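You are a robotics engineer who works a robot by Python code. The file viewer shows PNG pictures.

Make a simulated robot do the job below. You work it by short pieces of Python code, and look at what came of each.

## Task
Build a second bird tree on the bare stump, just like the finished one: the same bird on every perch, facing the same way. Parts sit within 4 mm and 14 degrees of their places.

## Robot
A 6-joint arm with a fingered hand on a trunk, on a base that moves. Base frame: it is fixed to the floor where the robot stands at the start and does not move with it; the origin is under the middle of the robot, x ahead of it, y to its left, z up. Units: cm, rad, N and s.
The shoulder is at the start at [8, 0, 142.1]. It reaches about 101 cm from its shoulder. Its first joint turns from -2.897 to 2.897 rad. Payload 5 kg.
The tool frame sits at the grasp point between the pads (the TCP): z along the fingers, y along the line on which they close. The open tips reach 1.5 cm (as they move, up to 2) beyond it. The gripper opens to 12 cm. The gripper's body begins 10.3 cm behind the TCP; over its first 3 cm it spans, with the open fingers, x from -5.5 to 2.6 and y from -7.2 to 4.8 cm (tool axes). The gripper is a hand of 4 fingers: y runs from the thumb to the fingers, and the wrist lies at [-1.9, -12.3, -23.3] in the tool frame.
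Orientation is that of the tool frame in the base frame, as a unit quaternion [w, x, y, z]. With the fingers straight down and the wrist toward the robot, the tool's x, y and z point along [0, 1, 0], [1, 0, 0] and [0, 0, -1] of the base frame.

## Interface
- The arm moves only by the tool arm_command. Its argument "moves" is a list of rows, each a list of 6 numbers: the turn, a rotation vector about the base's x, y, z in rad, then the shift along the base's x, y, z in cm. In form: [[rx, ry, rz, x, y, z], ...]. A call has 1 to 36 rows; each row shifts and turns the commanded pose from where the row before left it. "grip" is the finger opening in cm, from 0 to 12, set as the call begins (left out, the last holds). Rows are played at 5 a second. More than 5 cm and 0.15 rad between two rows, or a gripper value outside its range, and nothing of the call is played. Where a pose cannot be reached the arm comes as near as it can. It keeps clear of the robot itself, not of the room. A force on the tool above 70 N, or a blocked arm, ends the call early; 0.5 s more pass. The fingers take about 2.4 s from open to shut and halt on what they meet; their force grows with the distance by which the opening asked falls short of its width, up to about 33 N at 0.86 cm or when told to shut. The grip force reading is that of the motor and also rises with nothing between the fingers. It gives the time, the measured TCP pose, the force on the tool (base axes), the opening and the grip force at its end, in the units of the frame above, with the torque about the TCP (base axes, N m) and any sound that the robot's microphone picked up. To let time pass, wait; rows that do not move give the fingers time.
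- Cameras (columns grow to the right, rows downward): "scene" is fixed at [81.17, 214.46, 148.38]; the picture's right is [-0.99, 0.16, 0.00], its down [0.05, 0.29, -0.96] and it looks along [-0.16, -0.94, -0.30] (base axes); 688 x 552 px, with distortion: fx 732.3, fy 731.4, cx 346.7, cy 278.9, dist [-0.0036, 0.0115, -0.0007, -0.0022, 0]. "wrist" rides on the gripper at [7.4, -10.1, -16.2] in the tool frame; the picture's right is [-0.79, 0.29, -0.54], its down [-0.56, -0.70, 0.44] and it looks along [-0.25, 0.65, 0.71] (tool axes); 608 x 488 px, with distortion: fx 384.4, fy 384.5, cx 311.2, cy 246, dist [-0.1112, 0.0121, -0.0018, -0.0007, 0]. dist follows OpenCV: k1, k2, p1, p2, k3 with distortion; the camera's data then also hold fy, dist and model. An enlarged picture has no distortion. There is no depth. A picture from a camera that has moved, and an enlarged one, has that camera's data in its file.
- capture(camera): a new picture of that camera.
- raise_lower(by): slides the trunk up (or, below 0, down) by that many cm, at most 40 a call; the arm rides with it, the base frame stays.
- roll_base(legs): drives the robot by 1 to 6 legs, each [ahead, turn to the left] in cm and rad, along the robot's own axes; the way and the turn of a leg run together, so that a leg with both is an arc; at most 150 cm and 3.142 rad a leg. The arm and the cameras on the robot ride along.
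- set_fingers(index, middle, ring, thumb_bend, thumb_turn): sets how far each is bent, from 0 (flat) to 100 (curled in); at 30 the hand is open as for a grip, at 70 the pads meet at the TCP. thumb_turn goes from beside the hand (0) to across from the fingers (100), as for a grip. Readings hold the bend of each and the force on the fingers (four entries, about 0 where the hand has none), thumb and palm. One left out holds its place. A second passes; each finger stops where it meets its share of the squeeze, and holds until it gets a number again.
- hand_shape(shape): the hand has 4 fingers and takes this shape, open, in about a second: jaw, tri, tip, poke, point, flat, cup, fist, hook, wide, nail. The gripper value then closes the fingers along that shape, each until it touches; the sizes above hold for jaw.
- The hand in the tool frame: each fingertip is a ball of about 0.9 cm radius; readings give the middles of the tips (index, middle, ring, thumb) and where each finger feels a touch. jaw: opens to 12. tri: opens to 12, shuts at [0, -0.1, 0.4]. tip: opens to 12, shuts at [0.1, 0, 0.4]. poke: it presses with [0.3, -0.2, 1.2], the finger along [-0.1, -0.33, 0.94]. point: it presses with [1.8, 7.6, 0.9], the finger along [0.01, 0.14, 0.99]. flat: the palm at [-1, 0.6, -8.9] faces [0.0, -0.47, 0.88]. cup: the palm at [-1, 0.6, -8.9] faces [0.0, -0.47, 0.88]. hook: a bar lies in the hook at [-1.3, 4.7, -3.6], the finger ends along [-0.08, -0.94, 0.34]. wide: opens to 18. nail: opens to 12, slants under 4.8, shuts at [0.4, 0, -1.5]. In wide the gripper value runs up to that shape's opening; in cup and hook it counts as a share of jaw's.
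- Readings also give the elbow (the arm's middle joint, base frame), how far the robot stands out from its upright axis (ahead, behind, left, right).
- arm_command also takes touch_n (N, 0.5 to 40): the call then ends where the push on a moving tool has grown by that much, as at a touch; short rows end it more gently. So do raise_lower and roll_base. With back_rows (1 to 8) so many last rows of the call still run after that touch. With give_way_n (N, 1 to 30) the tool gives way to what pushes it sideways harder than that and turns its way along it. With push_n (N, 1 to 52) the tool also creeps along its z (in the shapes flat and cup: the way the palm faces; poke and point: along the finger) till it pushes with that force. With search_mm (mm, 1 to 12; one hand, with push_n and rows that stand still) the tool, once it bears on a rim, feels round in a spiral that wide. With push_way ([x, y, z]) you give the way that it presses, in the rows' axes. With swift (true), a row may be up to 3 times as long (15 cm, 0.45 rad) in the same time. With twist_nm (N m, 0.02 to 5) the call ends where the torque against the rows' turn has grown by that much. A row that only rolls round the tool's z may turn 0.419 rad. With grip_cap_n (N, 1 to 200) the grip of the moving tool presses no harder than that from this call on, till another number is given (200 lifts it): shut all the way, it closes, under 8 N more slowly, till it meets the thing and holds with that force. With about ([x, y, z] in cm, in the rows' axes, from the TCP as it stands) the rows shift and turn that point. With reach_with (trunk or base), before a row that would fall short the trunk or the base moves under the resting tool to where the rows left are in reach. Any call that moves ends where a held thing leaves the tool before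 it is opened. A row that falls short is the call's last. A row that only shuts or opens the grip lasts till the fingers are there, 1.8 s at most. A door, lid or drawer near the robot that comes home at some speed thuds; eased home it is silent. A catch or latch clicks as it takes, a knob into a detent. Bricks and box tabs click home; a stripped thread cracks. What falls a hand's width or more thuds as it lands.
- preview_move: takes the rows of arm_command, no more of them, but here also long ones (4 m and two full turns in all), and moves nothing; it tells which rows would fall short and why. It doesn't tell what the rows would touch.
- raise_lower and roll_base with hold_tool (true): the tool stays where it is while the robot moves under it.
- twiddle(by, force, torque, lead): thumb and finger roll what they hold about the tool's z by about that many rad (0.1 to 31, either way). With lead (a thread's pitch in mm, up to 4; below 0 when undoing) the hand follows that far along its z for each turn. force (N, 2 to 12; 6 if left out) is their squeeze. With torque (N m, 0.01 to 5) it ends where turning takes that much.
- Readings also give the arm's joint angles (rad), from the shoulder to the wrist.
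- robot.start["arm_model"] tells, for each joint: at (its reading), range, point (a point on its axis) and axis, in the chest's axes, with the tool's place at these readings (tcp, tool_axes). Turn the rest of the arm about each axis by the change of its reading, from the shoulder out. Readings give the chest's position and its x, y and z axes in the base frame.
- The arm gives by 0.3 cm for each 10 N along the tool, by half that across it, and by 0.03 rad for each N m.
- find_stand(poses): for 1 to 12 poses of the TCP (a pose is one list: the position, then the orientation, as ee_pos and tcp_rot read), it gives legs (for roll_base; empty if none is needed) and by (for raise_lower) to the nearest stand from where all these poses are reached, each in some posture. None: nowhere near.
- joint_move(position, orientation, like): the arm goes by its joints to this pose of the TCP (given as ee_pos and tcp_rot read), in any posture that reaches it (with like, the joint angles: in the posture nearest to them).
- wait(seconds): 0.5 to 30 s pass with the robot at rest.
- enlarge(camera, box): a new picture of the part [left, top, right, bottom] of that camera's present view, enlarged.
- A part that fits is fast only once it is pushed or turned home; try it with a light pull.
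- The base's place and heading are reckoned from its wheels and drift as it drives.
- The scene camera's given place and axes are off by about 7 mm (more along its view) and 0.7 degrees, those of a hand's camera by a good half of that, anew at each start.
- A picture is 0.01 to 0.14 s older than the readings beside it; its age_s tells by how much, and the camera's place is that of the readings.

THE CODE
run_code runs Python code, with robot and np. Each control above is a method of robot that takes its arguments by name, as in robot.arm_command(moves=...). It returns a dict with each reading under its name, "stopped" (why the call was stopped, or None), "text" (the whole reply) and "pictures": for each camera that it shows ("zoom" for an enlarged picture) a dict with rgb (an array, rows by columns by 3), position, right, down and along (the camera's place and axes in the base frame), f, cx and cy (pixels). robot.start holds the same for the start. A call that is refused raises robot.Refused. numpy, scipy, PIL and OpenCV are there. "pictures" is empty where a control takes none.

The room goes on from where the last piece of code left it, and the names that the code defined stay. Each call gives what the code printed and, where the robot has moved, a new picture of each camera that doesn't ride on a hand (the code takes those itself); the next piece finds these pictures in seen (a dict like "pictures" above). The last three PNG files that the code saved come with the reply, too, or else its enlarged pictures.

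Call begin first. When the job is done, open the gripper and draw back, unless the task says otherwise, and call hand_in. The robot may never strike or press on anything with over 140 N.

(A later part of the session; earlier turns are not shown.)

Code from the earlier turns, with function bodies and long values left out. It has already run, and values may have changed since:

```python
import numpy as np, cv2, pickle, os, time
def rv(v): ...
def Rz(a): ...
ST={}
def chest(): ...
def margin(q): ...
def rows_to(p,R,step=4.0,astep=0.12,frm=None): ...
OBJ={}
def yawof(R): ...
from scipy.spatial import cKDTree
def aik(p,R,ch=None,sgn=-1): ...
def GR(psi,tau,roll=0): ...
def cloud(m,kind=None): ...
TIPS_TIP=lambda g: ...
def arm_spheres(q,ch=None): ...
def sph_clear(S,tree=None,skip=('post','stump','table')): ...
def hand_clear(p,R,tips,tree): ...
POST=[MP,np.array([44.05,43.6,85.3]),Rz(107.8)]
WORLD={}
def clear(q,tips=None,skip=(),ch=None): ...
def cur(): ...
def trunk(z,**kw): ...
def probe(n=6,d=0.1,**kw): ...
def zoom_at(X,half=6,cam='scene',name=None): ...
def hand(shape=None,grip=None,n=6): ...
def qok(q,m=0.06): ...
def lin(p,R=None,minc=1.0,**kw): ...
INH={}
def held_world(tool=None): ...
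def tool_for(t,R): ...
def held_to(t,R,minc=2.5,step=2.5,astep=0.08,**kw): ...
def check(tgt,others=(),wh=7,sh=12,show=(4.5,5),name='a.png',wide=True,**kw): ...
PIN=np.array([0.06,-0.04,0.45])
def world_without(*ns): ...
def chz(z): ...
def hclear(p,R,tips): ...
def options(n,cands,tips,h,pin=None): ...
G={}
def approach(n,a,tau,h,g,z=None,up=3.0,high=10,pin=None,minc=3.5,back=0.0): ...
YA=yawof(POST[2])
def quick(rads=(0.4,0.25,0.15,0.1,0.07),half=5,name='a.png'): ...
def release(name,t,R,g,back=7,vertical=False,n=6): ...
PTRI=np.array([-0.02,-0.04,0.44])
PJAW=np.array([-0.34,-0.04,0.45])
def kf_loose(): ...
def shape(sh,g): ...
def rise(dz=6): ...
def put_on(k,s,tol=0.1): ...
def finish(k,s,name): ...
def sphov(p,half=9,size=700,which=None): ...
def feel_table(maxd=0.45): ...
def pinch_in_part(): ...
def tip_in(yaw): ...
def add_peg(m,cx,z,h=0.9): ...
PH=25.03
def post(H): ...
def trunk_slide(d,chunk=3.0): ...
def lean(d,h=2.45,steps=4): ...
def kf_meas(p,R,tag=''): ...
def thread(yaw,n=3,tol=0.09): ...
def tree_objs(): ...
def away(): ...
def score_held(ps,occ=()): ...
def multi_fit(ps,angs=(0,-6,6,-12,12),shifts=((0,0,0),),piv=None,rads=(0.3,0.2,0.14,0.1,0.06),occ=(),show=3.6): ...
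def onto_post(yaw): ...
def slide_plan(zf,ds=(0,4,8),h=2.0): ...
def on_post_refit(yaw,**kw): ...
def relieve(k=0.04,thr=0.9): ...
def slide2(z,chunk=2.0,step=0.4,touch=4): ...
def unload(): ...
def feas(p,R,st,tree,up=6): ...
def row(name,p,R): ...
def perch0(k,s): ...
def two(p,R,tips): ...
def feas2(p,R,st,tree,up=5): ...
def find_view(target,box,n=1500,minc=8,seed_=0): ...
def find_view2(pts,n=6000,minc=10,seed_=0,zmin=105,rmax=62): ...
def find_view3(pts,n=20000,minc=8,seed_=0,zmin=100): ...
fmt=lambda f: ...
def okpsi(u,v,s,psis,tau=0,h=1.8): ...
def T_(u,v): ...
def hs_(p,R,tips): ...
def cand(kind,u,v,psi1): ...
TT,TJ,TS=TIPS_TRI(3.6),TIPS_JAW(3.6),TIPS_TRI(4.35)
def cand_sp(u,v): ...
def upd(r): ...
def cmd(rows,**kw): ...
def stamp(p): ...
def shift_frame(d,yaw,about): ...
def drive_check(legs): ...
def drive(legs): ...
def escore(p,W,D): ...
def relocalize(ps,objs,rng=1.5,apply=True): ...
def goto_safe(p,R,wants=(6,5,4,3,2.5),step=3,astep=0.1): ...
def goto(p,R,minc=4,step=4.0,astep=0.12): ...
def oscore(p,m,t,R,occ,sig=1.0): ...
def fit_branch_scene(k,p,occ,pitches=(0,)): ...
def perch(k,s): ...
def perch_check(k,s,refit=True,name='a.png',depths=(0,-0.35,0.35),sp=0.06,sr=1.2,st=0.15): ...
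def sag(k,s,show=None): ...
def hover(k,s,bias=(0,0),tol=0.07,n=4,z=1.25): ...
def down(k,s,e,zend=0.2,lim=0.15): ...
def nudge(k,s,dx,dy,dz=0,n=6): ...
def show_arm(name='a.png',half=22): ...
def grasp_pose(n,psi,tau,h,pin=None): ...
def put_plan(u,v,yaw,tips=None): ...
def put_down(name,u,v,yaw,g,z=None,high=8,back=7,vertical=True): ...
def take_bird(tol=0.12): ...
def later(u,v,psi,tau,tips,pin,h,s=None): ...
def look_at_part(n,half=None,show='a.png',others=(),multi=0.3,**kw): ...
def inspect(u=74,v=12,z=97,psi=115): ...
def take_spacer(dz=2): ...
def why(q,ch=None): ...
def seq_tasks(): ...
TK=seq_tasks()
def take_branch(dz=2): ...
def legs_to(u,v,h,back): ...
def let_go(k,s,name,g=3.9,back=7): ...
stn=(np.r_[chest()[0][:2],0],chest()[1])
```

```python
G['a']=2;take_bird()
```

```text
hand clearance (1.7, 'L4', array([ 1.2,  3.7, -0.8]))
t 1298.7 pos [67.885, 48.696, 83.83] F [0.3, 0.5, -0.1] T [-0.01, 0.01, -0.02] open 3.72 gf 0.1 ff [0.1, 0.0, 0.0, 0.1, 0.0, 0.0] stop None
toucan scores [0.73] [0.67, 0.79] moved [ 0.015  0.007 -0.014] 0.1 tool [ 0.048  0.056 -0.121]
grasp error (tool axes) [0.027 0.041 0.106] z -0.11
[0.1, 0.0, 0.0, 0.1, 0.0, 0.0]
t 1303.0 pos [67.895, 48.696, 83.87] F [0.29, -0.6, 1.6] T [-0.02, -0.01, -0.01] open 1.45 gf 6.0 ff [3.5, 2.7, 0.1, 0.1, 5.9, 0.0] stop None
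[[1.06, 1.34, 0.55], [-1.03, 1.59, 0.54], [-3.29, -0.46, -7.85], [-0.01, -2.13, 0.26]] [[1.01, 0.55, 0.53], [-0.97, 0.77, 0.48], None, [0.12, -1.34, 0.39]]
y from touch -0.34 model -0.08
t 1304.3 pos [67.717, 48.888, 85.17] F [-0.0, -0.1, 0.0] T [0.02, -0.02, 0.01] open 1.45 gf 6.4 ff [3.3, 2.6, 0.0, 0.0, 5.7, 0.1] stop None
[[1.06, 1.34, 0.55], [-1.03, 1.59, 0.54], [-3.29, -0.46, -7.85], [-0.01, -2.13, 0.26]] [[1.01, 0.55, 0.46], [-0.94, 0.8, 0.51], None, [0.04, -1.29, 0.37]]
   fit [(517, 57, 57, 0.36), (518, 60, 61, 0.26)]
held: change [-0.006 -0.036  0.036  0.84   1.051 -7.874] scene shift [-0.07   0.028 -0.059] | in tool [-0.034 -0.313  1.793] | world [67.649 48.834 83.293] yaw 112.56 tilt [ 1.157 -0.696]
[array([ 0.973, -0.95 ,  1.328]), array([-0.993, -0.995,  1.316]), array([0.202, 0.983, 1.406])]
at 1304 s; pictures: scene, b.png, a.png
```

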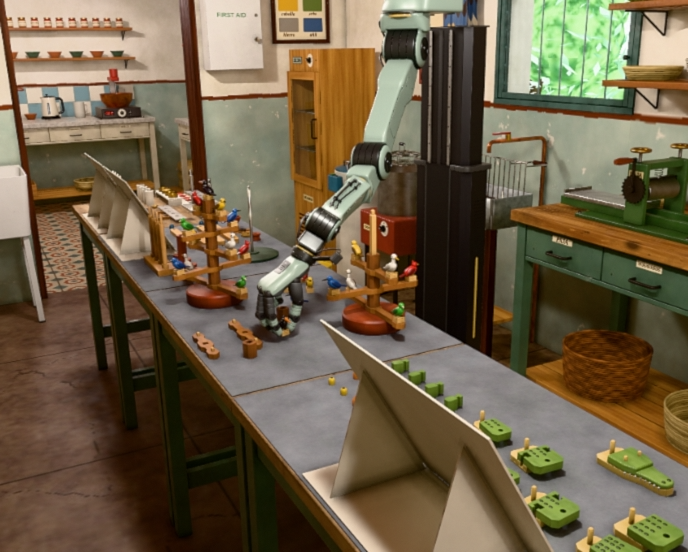

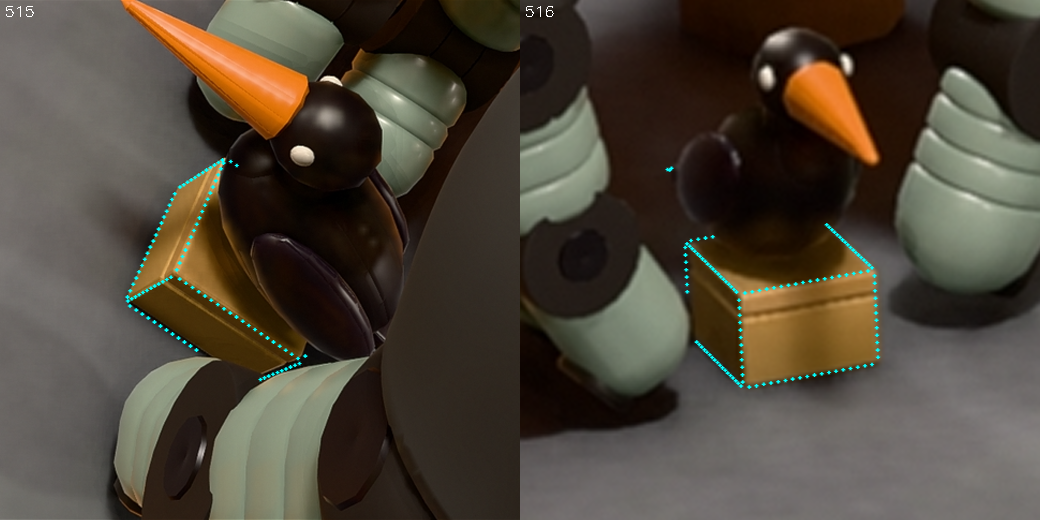

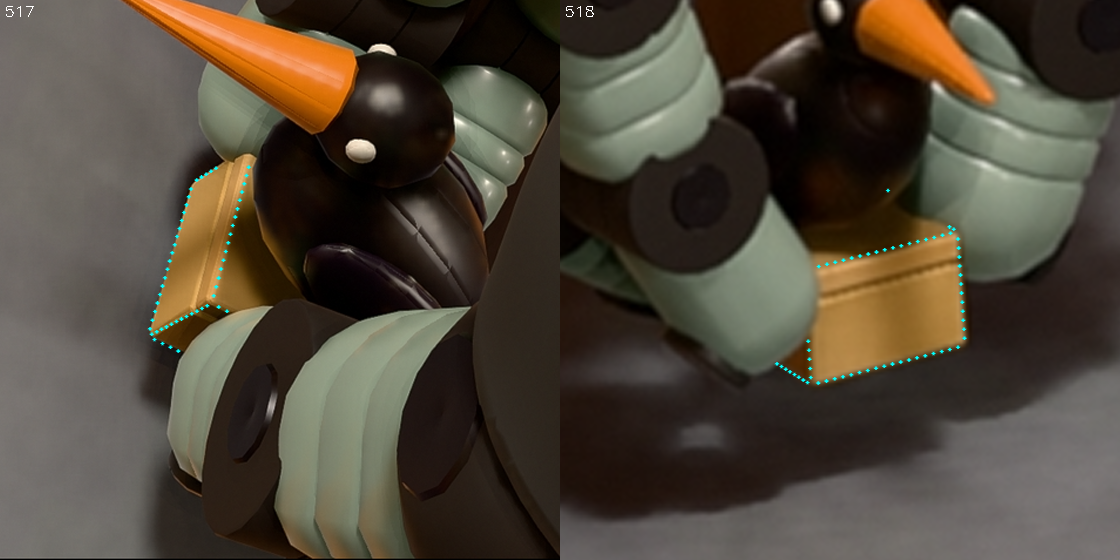

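```python
rise(8);stn=(np.r_[chest()[0][:2],0],chest()[1]);stl=(stn[0]-stn[1][:,0]*8,stn[1])
HS=[]
for n,a,tau,pin,tips,h in [('blue1',0,0,PTRI,TT,1.4),('green1',180,0,PJAW,TJ,1.4),('yellow2',-4,0,PTRI,TT,1.4),('red2',180,0,PJAW,TJ,1.4),('sp2',172,24,PTRI,TS,2.3)]:
    p_,R_=grasp_pose(n,yawof(OBJ[n][2])+a,tau,h,pin);HS.append(hs_(p_,R_,tips))
HS=np.vstack(HS);trA=WORLD['tree'];trB=TK[-2][4];out=[];C_=cloud(INH['m'])
for u in range(47,70,2):
    for v in range(-22,16,3):
        for yaw in (190,200,210):
            X=T_(u,v);Cw=C_@Rz(yaw).T+X;c0=(cKDTree(Cw).query(HS[:,:3])[0]-HS[:,3]).min()
            if c0<1.2: continue
            p1,R1=tool_for(X,Rz(yaw));R2=GR(yaw-180,0);p2=X+[0,0,1.4]-R2@PJAW;c1=hand_clear(p1,R1,TT,trA)[0];c2=hand_clear(p2,R2,TJ,trB)[0]
            if min(c1,c2)<1.5: continue
            f1=feas2(p1,R1,stn,trA,up=7)
            if not f1 or f1[1]<3.5: continue
            f2=feas2(p2,R2,stl,trB,up=7)
            if f2 and f2[1]>3.5: out.append((round(min(f1[3],f2[3]),2),u,v,yaw,round(float(c0),1),round(min(c1,c2),1),f1[1],f2[1]))
for o in sorted(out,reverse=True)[:14]: print(o)
```

```text
(0.27, 65, -19, 200, 2.0, 1.7, 10.8, 8.2)
(0.22, 63, -22, 200, 2.0, 2.0, 7.3, 8.6)
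(0.2, 65, -19, 210, 2.3, 1.8, 11.7, 9.7)
(0.2, 61, -22, 200, 1.8, 3.3, 6.6, 10.5)
(0.19, 65, -22, 210, 3.6, 2.8, 9.2, 8.5)
(0.19, 51, -7, 210, 1.6, 2.8, 14.9, 10.3)
(0.17, 49, -7, 210, 2.7, 4.4, 15.2, 11.4)
(0.17, 47, -10, 210, 2.1, 5.5, 16.4, 14.8)
(0.15, 63, -22, 210, 2.7, 3.8, 8.4, 10.5)
(0.15, 49, -22, 190, 4.1, 2.4, 9.6, 19.9)
(0.15, 47, -7, 210, 4.1, 6.2, 15.6, 12.8)
(0.14, 49, -4, 210, 1.5, 4.0, 14.7, 9.5)
(0.14, 47, -13, 200, 1.2, 3.6, 17.2, 15.5)
(0.14, 47, -16, 200, 2.9, 3.1, 14.5, 18.0)
at 1306 s; pictures: scene
```

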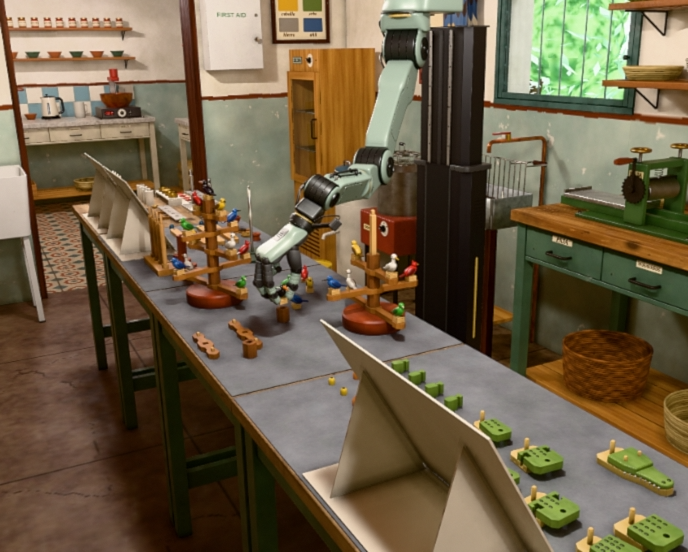

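```python
o=put_plan(49,-7,210,TT);rise(4)
goto(Rz(18)@np.array([62,4,98]),GR(150,0),minc=3,step=3,astep=0.1)
put_down('toucan',49,-7,210,3.8,o[0],high=8,back=6.5)
```

```text
psi 204 hand [(4.4, 'yellow2'), (5.34, 'red2'), (6.02, 'red2'), (7.66, 'red2')] part 4.0
trunk (155.7, 15.2, 0.21)
path clearance 6.3 [array([58., 23., 98.])]
path clearance 6.8 [array([49.,  9., 92.])]
held [ 0.031 -0.074  1.618] [-1.3 -0.4] scene [-0.1    0.01   0.005]
down at [-0.009  0.049 -0.032] [-0.2, -0.43, 2.38] [3.5, 2.7, 0.0, 0.1, 6.2, 0.1]
hand tri 3.84 [57.0, 58.0, 95.0, 57.0, 100.0] [[1.07, 2.75, 0.56], [-1.11, 2.76, 0.5], [-3.3, -0.8, -6.59], [-0.02, -2.97, 0.29]]
t 1330.1 pos [48.583, 8.698, 90.74] F [-0.09, 0.6, -0.5] T [0.01, -0.02, 0.03] open 3.83 gf 0.1 ff [0.1, 0.1, 0.1, 0.0, 0.1, 0.1] stop None
toucan scores [0.61, 0.61, 0.6, 0.6, 0.44, 0.6, 0.6, 0.61, 0.46] [0.73, 0.49] moved [-0.069  0.037  0.006] 0.2 tool [-0.053 -0.051  0.066]
toucan [48.952 -6.894 81.874] 210.07451453716556
at 1330 s; pictures: scene, a.png
```

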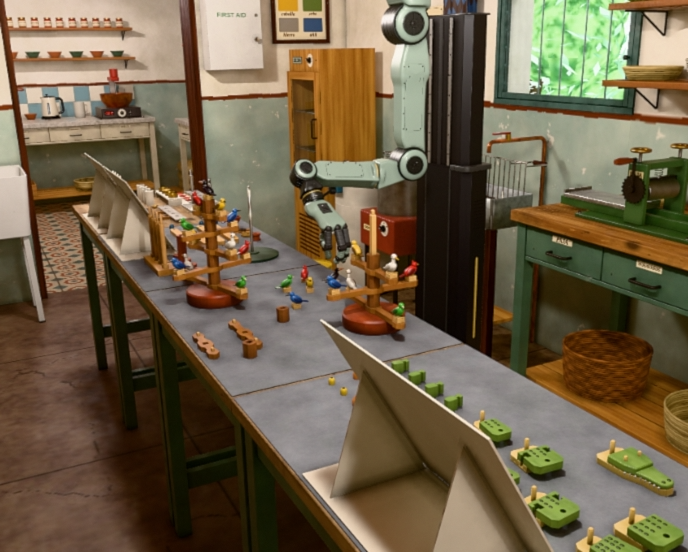

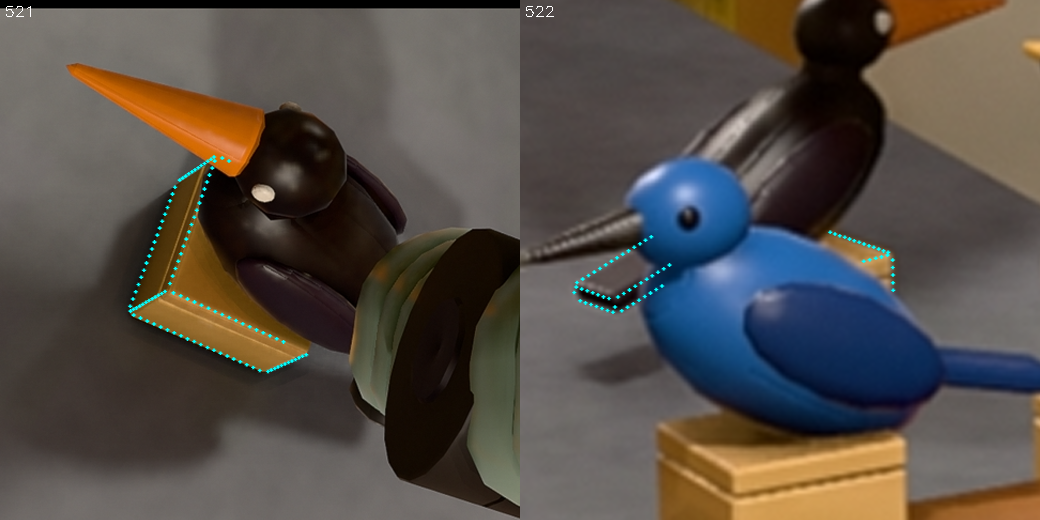

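```python
goto(Rz(18)@np.array([62,2,100]),GR(150,10),minc=2.5);shape('tip',4.0)
for tau in (20,23,26):
    R_=GR(197.4,tau);print(tau,[(lambda q:None if q is None else (round(margin(q),2),round(float(q[1]),2),round(float(q[5]),2)))(aik(POST[1]+[0,0,z+1.35]-R_@PIN,R_,chz(155.6))) for z in (15,20,26.5,28,29.5)],[hclear(POST[1]+[0,0,z+1.35]-R_@PIN,R_,TIPS_TIP(3))[:2] for z in (15,17)]);options('L4',[(0,tau)],TIPS_TIP(4),1.4)
```

```text
path clearance 99.0 [array([ 58.,  21., 100.])]
hand tip 3.98 [56.0, 93.0, 95.0, 57.0, 100.0] [[0.14, 2.92, 0.49], [-1.09, -0.42, -5.44], [-3.36, -0.78, -6.5], [-0.01, -3.0, 0.46]]
20 [(0.39, 0.43, -1.62), (0.28, 0.45, -1.72), (0.16, 0.5, -1.85), (0.13, 0.52, -1.87), (0.11, 0.53, -1.9)] [(0.72, 's3'), (0.85, 'post')]
L4 a 0 psi 109 tau 20 hand (4.42, 'L5') [ 0.3  3.9 -1.3] trunk (145, 5.8, np.float64(0.47))
23 [(0.37, 0.45, -1.63), (0.27, 0.47, -1.73), (0.15, 0.52, -1.85), (0.13, 0.53, -1.88), (0.1, 0.55, -1.9)] [(0.72, 's3'), (0.85, 'post')]
L4 a 0 psi 109 tau 23 hand (4.43, 'L5') [ 0.3  3.7 -0.8] trunk (145, 4.7, np.float64(0.47))
26 [(0.36, 0.48, -1.65), (0.26, 0.49, -1.74), (0.15, 0.53, -1.86), (0.12, 0.55, -1.89), (0.1, 0.56, -1.91)] [(0.72, 's3'), (0.85, 'post')]
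L4 a 0 psi 109 tau 26 hand (4.16, 'FIN') [ -1.9 -12.3 -23.3] trunk (145, 3.7, np.float64(0.47))
at 1338 s; pictures: scene
```

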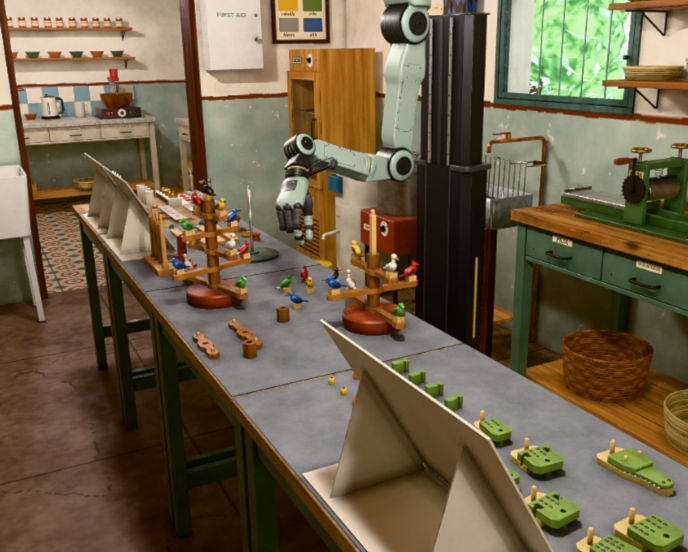

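```python
ps=approach('L4',0,22,1.47,4.0,z=145,up=3,high=10)
```

```text
path clearance 7.2 [array([ 65.,  33., 101.]), array([ 77.,  45., 104.])]
way down (3.4480780042220136, 'table')
L4 scores [0.81] [0.8, 0.81] moved [-0.002 -0.031 -0.014] -0.0 tool [ 0.056  0.112 -0.05 ]
at 1348 s; pictures: scene, a.png
```

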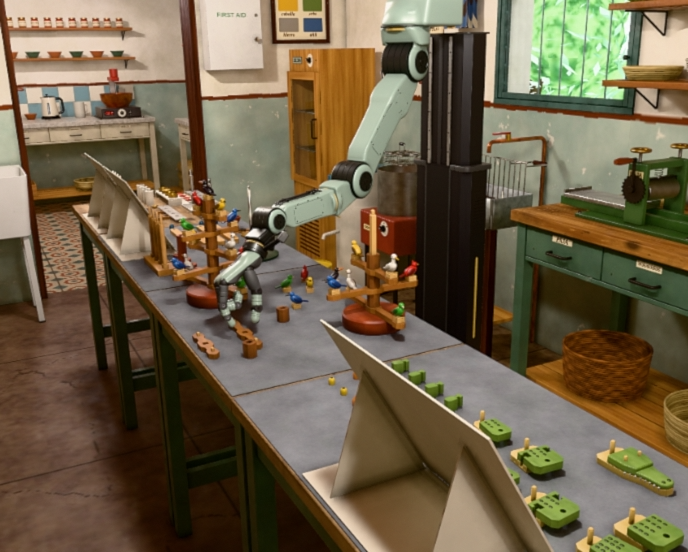

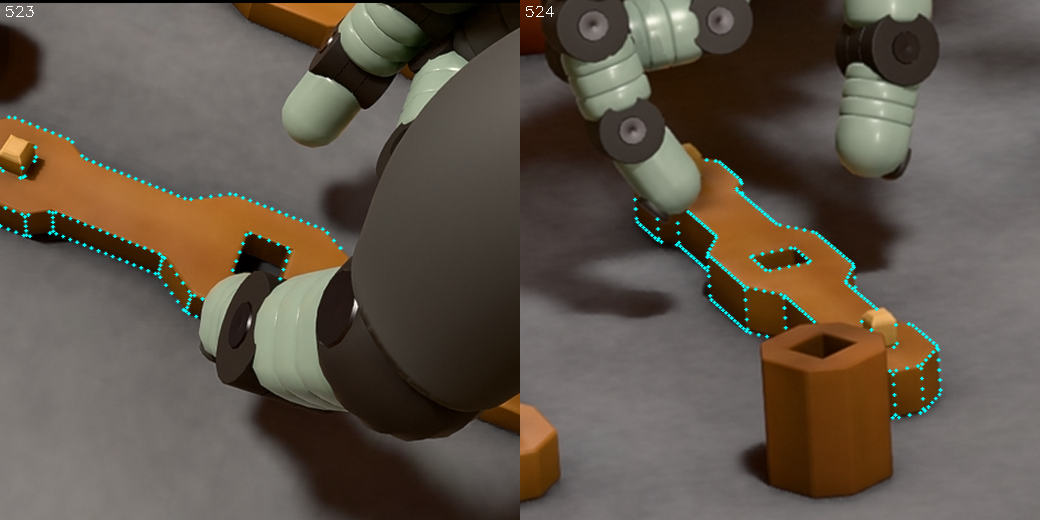

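```python
take_branch(2.0)
```

```text
hand clearance (4.42, 'L5', array([ 0.2,  3.8, -0.8]))
t 1350.2 pos [76.89, 45.001, 83.72] F [-0.11, -0.7, 0.5] T [-0.01, 0.01, 0.0] open 3.98 gf 0.0 ff [0.1, 0.0, 0.0, 0.0, 0.0, 0.0] stop None
L4 scores [0.81] [0.8, 0.82] moved [-0.002 -0.     0.001] 0.1 tool [-0.003  0.028 -0.091]
grasp error (tool axes) [-0.013  0.003  0.097] z -0.09
touch at pinch height 1.16 [0.0, 0.1, 0.0, 0.1, 1.2, 0.0]
grip height 1.28
t 1358.4 pos [77.07, 45.049, 83.61] F [-0.5, -0.5, 0.8] T [-0.01, 0.03, 0.02] open 2.95 gf 5.6 ff [5.2, 0.0, 0.0, 0.0, 5.6, 0.0] stop None
[[0.1, 2.26, 0.34], [-1.05, -0.22, -6.81], [-3.29, -0.49, -7.77], [-0.02, -2.35, 0.36]] [[0.09, 1.58, 0.4], None, None, [-0.09, -1.72, 0.39]]
y from touch -0.06999999999999995 model -0.03969342974535619
t 1360.3 pos [76.91, 45.0, 85.63] F [1.21, 0.69, -0.5] T [-0.0, -0.01, -0.02] open 2.99 gf 6.1 ff [4.7, 0.0, 0.0, 0.0, 4.7, 0.0] stop None
[(np.float64(0.81), 0, (0, 0.2, 0)), (np.float64(0.8), 0, (0, 0, 0)), (np.float64(0.26), 0, (0, -0.2, 0))]
world [76.9   45.432 83.869] yaw 107.5 tilt [2.297 0.47 ] eff tau 21.7 [array([ 0.006, -1.566,  1.292]), array([-0.192,  1.627,  1.378])]
at 1360 s; pictures: scene, b.png, a.png
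```

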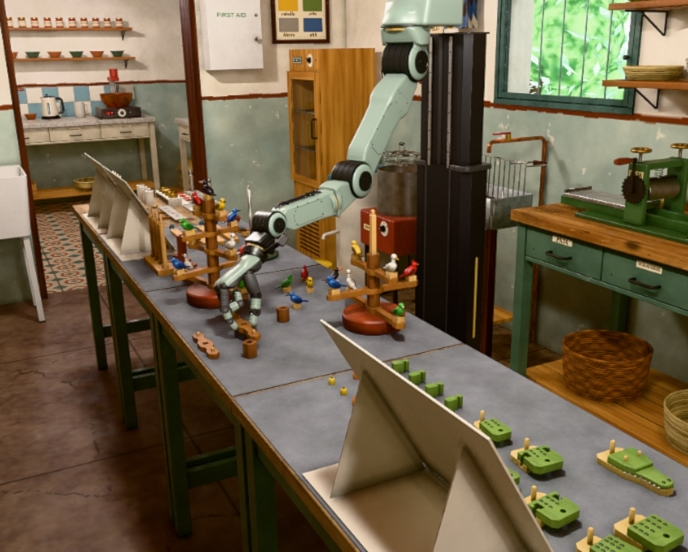

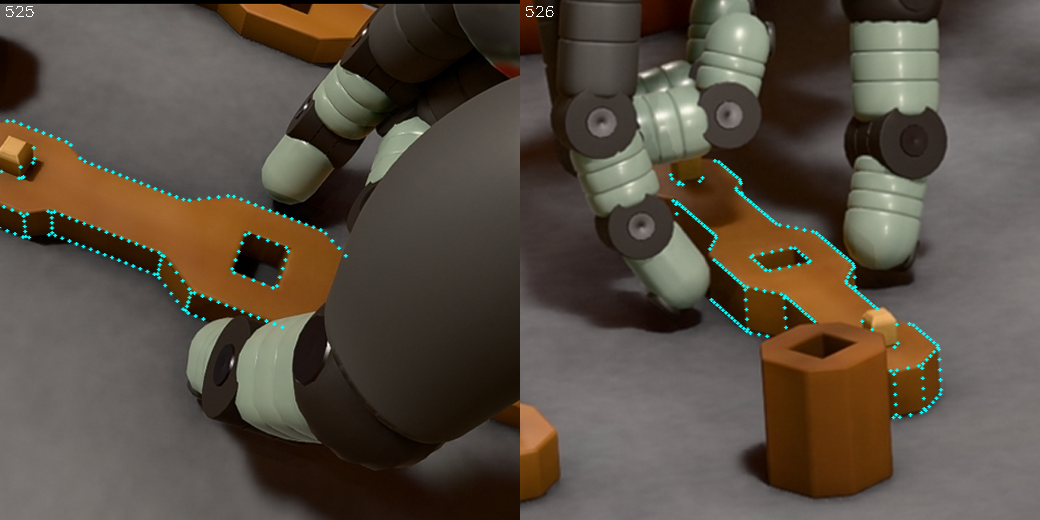

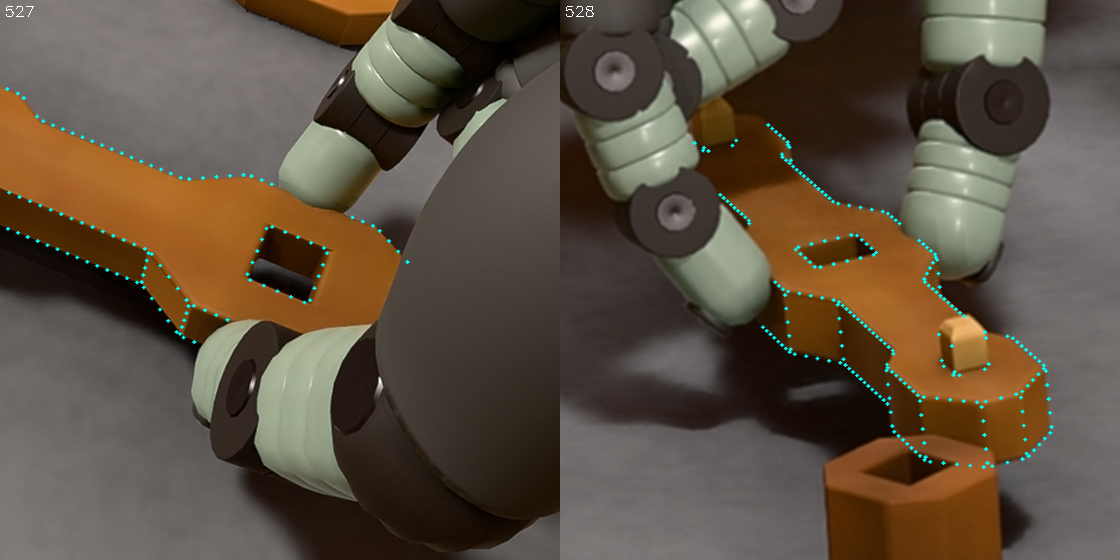

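```python
rise(3);q=ST['joint angles'];print([round(clear(q,ch=chz(z))[0],1) for z in (145,148,152,155)]);trunk(155.7);ps=quick(half=7,name='b.png',rads=(0.25,0.15,0.1,0.06));print(ST['finger forces'],pinch_in_part())
def path_check(wps):
    p0,R0=cur();out=[]
    for t,yaw in wps:
        p1,R1=tool_for(t,Rz(yaw));o=[];m=9
        for row in rows_to(p1,R1,1.5,0.06,frm=(p0,R0)):
            p0=p0+row[3:];R0=rv(row[:3])@R0;q=aik(p0,R0);o.append(clear(q));m=min(m,margin(q))
        out.append((min(o),round(m,2)))
    print(out)
U_=lambda u,v,z:Rz(18)@np.array([u,v,z])
wps=[(U_(80,22,104),120),(U_(75,24,113.8),150),(U_(68,26,114),185),(POST[1]+[0,0,PH+3.5],YA+90)];path_check(wps)
```

```text
[3.0, 5.2, 8.9, 10.6]
   fit [(530, 130, 142, 0.62), (531, 220, 227, 0.42)]
held: change [-0.079 -0.048  0.032 -2.281 -0.454 -3.188] scene shift [ 0.078 -0.019  0.05 ] | in tool [-0.451  0.083  1.659] | world [76.859 45.181 97.639] yaw 109.39 tilt [-0.936 -0.076]
[4.9, 0.0, 0.0, 0.0, 4.9, 0.1] [array([ 0.02 , -1.6  ,  1.255]), array([-0.036,  1.7  ,  1.363])]
[((10.819197663533028, 'parts'), 0.86), ((11.046772173851535, 'parts'), 0.5), ((4.306763333099583, 'parts'), 0.26), ((2.3022015893718484, 'parts'), 0.12)]
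at 1363 s; pictures: scene, b.png
```

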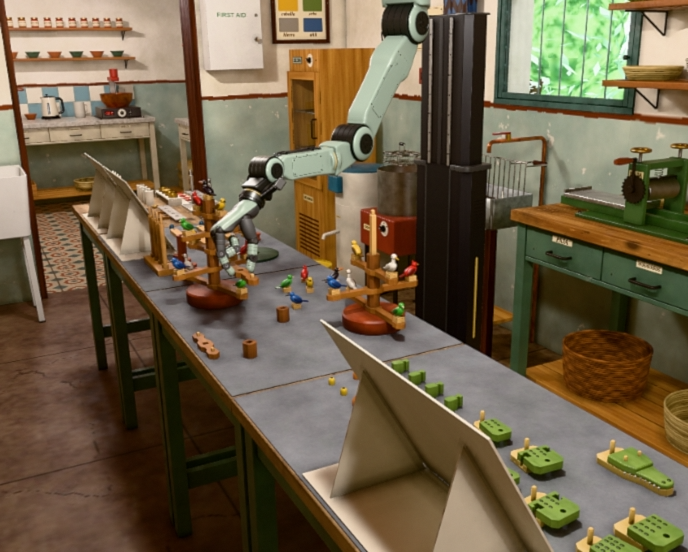

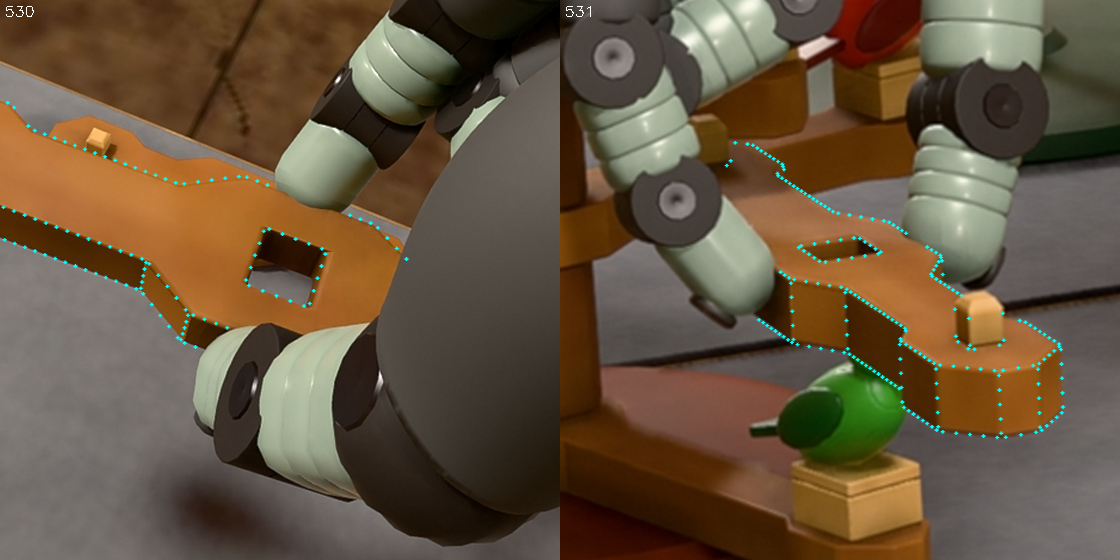

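```python
for t_,yaw in wps[:3]: held_to(t_,yaw,minc=3)
ps=quick(half=7,name='b.png',rads=(0.25,0.15,0.1,0.06))
held_to(*wps[3],minc=1.8);kf_loose();probe(4)
held_to(POST[1]+[0,0,PH+2.0],YA+90,minc=None,step=0.8)
ps=check([POST],wh=6,show=(4,4),sr=3,sp=0.15,st=0.2,others=tree_objs());print(held_world()[0]-POST[1],ST['finger forces'])
```

```text
fit [(532, 131, 143, 0.76), (533, 271, 313, 0.51)]
held: change [ 0.039 -0.072 -0.06   2.461  0.236  1.781] scene shift [-0.093  0.011  0.052] | in tool [-0.408 -0.04   1.6  ] | world [ 56.652  45.603 114.082] yaw -175.62 tilt [-0.029  2.873]
   fit [(534, 106, 117, 0.46), (535, 286, 318, 0.4), (536, 171, 183, 0.29), (534, 131, 131, 0.39), (535, 202, 202, 0.39), (536, 131, 131, 0.27)]
in-hand change [-0.103  0.054  0.081 -0.548 -0.182 -2.526] tool [-0.114  0.151  0.118] [ 0.033 -0.06  -0.015] scene [ 0.085 -0.011 -0.009] 
 held at [ 44.103  43.923 112.454] yaw -160.57 tilt [ 0.092 -1.457]
[-0.032  0.273 26.96 ] [5.1, 0.1, 0.0, 0.0, 5.1, 0.1]
at 1374 s; pictures: scene, b.png, a.png
```

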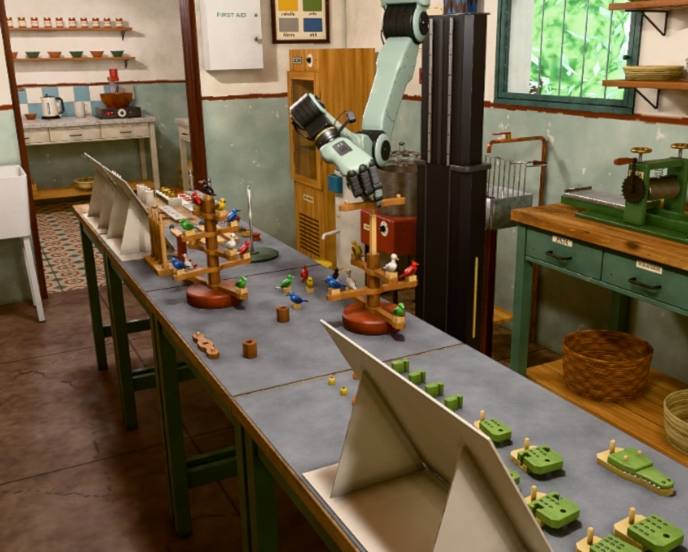

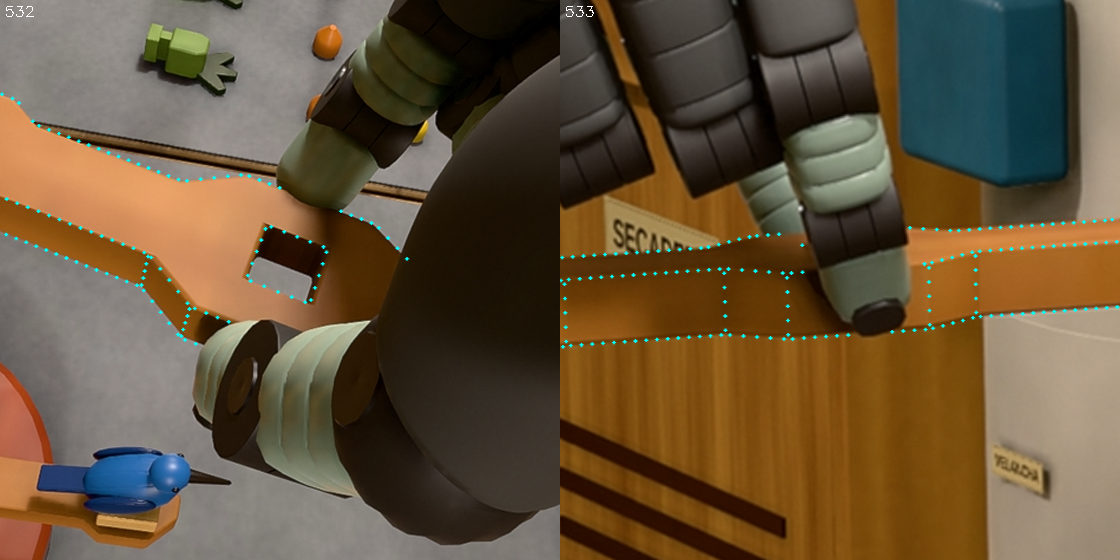

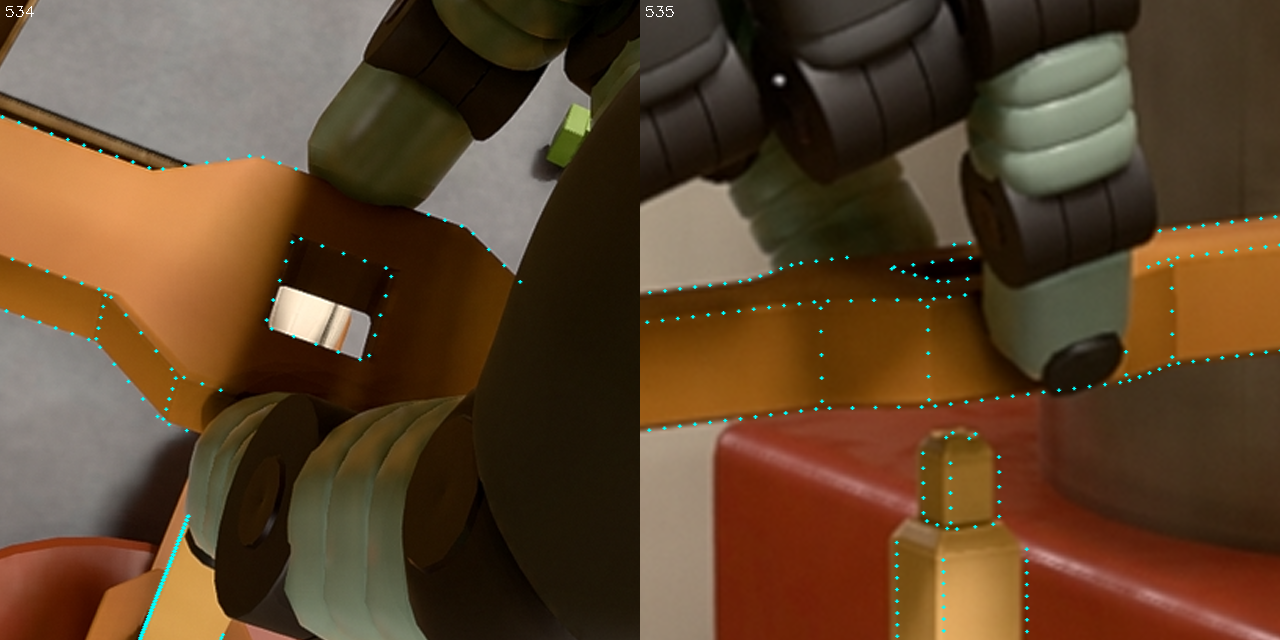

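```python
import inspect as _insp
import re,glob,os
def src(name):
    out=None
    files=sorted(glob.glob('/workdir/runs/start0/lib*.py'),key=lambda s:int(re.findall(r'lib(\d+)',s)[0]))
    for fn in files:
        t=open(fn).read()
        for m in re.finditer(r'^def '+name+r'\(.*?(?=^\S|\Z)',t.replace('\ndef ','\n\ndef ') ,re.S|re.M):
            pass
        L=t.split('\n')
        for i,l in enumerate(L):
            if l.startswith('def '+name+'('):
                j=i+1
                while j<len(L) and (L[j].startswith(' ') or L[j]==''): j+=1
                out='# '+os.path.basename(fn)+'\n'+'\n'.join(L[i:j])
    print(out)
for n in ['slide','relieve','release','kf_loose','look_at_part','away','held_to','check','stat','cmd','probe']: src(n)
```

```text
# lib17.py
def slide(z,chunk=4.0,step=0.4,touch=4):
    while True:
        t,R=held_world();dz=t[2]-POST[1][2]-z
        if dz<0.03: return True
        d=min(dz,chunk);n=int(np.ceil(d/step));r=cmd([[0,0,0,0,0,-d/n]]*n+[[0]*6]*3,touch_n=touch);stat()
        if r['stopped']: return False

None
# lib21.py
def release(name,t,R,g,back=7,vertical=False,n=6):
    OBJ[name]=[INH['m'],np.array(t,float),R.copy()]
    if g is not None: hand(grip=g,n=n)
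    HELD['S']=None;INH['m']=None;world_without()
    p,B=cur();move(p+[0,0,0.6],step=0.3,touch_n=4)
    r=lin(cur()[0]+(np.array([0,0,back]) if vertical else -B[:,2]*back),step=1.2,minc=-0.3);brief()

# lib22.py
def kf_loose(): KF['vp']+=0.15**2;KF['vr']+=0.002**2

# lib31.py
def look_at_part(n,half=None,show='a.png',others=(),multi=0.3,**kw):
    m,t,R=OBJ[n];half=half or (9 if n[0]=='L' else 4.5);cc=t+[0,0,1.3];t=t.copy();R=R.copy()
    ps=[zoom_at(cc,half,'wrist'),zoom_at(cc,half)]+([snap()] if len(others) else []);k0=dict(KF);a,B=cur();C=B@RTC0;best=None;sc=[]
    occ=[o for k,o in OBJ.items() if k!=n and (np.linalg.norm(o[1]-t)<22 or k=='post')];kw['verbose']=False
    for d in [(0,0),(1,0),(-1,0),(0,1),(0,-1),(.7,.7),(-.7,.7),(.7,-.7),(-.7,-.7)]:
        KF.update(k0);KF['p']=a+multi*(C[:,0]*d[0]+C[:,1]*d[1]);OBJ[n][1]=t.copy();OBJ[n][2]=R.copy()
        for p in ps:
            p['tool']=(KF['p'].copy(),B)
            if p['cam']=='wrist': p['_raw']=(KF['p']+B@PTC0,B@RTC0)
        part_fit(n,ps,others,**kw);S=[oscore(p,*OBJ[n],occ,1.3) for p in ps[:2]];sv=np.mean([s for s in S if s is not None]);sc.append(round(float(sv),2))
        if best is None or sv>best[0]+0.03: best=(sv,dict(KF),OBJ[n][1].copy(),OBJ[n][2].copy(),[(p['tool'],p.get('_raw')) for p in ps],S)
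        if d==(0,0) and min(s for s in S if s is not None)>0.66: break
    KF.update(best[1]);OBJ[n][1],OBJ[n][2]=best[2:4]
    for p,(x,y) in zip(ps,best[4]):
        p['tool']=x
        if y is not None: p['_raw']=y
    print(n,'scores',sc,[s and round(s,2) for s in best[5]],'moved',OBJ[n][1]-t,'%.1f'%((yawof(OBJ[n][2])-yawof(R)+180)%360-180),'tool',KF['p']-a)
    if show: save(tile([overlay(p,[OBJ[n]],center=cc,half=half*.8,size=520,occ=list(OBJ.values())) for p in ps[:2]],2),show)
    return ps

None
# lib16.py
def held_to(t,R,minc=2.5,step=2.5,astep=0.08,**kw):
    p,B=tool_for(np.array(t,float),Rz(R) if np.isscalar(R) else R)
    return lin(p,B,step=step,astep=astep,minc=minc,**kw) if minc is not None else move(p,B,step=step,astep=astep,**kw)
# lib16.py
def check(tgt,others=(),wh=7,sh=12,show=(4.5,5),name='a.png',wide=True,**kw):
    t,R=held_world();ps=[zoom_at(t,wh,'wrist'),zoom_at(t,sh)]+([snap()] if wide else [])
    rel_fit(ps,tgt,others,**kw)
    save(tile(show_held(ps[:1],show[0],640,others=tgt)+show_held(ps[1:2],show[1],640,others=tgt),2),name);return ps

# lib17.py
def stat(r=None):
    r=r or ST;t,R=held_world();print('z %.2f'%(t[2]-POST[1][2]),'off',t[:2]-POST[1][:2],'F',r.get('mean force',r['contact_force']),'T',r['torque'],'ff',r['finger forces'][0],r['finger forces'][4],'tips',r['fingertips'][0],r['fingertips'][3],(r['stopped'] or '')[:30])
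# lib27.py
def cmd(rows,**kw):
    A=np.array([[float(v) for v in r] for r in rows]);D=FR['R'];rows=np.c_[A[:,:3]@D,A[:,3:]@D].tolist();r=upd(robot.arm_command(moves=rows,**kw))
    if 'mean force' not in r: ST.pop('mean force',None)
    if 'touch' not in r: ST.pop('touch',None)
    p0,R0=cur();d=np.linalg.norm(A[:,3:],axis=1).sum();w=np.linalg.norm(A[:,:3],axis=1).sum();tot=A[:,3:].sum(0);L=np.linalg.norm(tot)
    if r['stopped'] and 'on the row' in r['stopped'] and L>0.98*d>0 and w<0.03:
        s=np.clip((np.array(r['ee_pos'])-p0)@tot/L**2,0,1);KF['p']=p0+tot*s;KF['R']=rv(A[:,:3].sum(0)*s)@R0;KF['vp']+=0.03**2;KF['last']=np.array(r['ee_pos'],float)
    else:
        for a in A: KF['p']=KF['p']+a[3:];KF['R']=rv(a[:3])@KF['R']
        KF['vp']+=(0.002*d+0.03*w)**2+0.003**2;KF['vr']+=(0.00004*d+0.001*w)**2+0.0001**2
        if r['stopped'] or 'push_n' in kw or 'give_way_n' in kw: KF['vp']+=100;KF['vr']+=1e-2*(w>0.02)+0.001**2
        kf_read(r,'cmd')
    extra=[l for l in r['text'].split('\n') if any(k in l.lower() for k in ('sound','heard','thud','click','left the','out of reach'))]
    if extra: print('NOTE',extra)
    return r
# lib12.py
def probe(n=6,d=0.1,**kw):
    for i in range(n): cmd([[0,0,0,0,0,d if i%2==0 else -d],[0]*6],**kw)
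at 1374 s; pictures: none, as the robot has not moved
```

```python
print(PH, held_world()[0]-POST[1], yawof(held_world()[1]))
ok=onto_post(YA+90);print(ok)
```

```text
25.03 [-0.032  0.273 26.96 ] -160.5662313138564
offset [-0.087 -0.11  26.922] tilt [ 0.507 -0.045]
offset [ 0.018  0.072 26.607] tilt [ 0.062 -0.048]
z 25.28 off [ 0.001 -0.001] F [-0.1, -0.1, -0.9] T [0.03, -0.01, 0.0] ff 5.1 5.1 tips [0.07, 2.18, 0.39] [0.02, -2.47, 0.31] 
offset [ 0.012 -0.046 25.235] tilt [ 0.183 -0.22 ]
True
at 1377 s; pictures: scene, b.png, a.png
```

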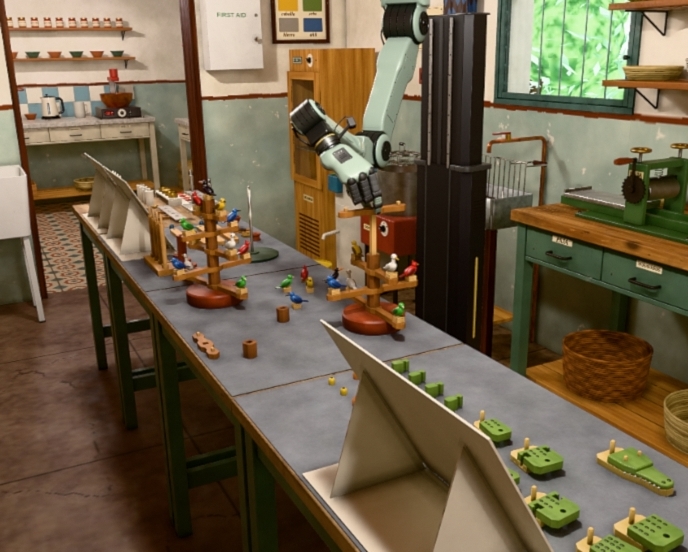

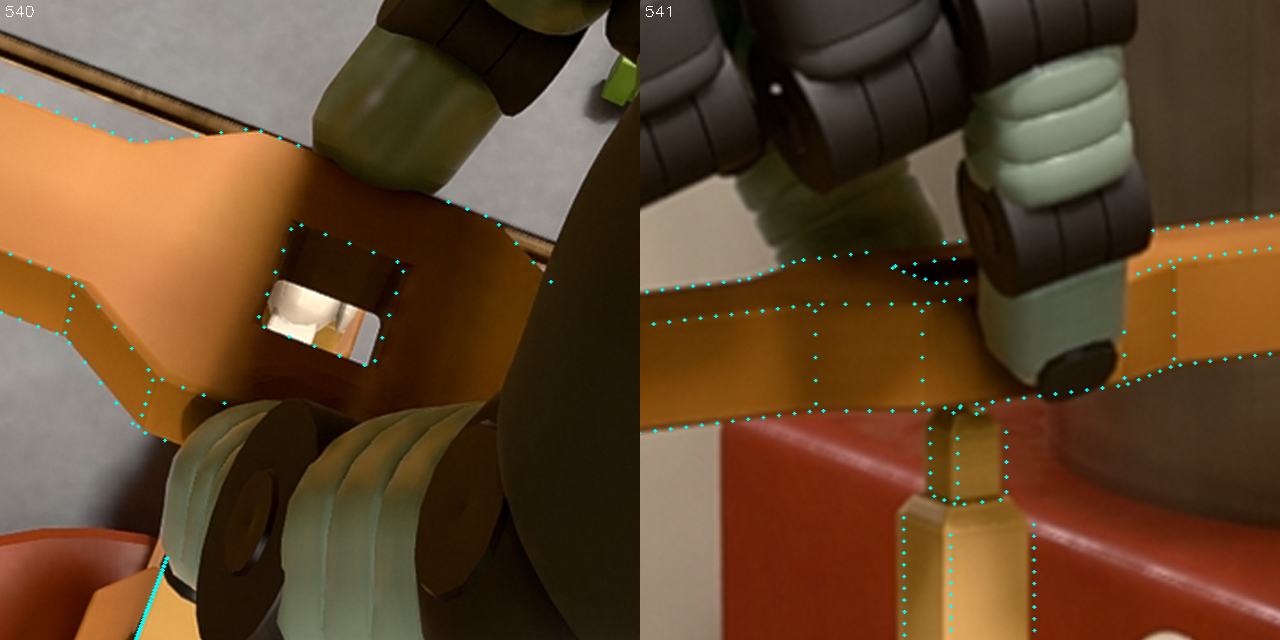

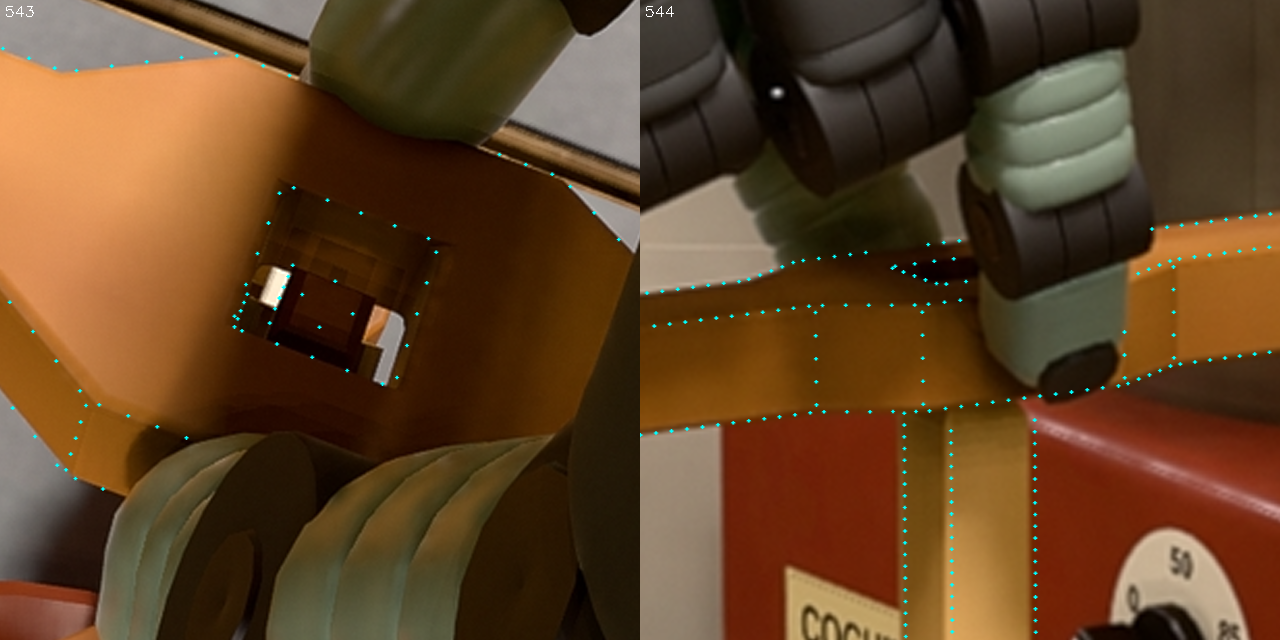

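```python
ok=thread(YA+90);print(ok)
```

```text
z 24.23 off [ 0.014 -0.047] F [-0.04, 0.0, -0.27] T [-0.03, 0.02, -0.02] ff 5.2 5.1 tips [0.0, 2.18, 0.57] [0.03, -2.42, 0.38] 
z 23.22 off [ 0.017 -0.049] F [0.19, 0.28, -0.17] T [0.0, 0.03, -0.01] ff 5.2 5.1 tips [0.06, 2.37, 0.49] [0.03, -2.42, 0.38] 
z 22.22 off [ 0.02  -0.048] F [-0.22, -0.51, -0.35] T [-0.03, -0.02, 0.01] ff 5.0 5.3 tips [0.06, 2.16, 0.47] [0.03, -2.42, 0.38] 
   fit [(546, 84, 91, 0.5), (547, 275, 314, 0.41), (548, 160, 176, 0.33), (546, 71, 76, 0.82), (547, 145, 152, 0.35), (548, 72, 76, 0.27)]
in-hand change [-0.007  0.016  0.009  0.19  -0.046  0.892] tool [-0.012  0.081 -0.077] [ 0.042 -0.142 -0.025] scene [ 0.084 -0.017  0.009] 
 held at [ 44.151  43.69  107.618] yaw -163.20 tilt [-0.231  0.239]
offset [ 0.016  0.04  22.124]
True
at 1382 s; pictures: scene, a.png
```

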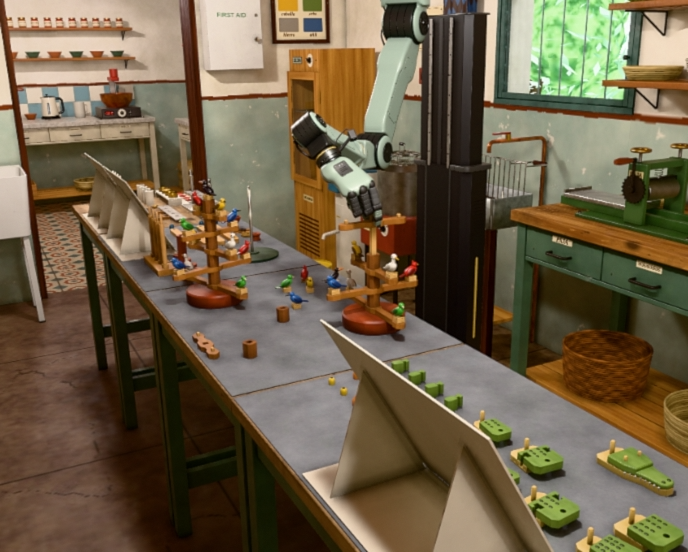

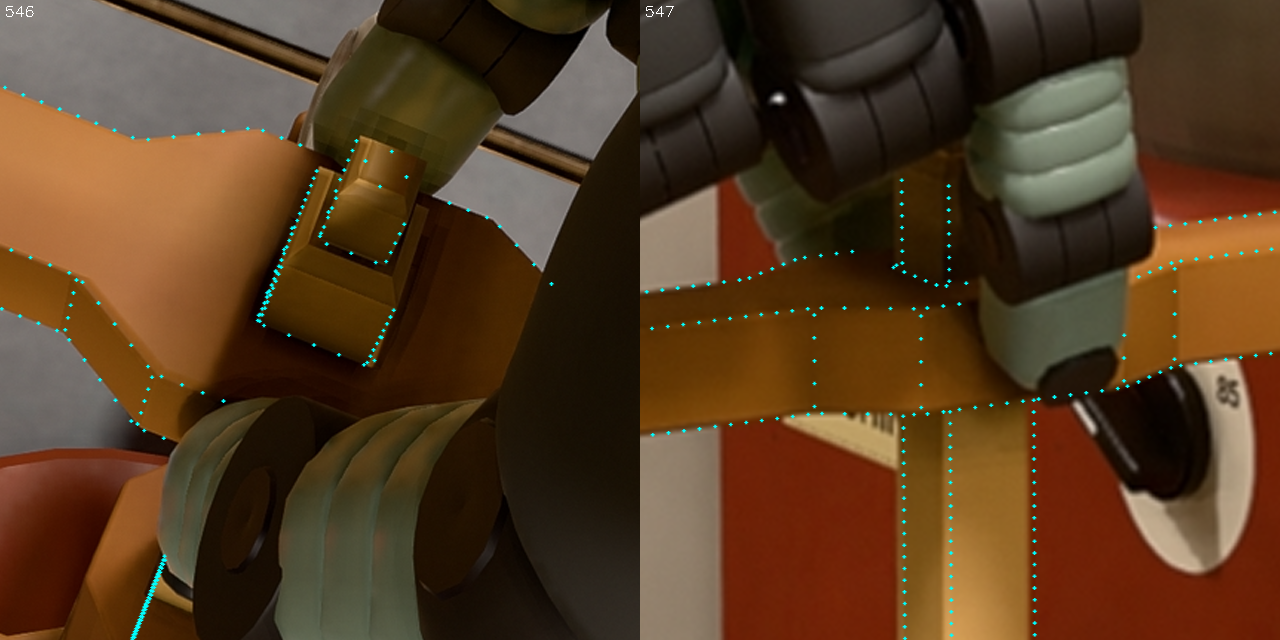

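```python
for n in ['slide_plan','post_plan','lean','on_post_refit','take_spacer','take_branch','take_bird','approach']: src(n)
```

```text
None
# lib20.py
None
None
None
None
None
# lib19.py
at 1382 s; pictures: none, as the robot has not moved
```

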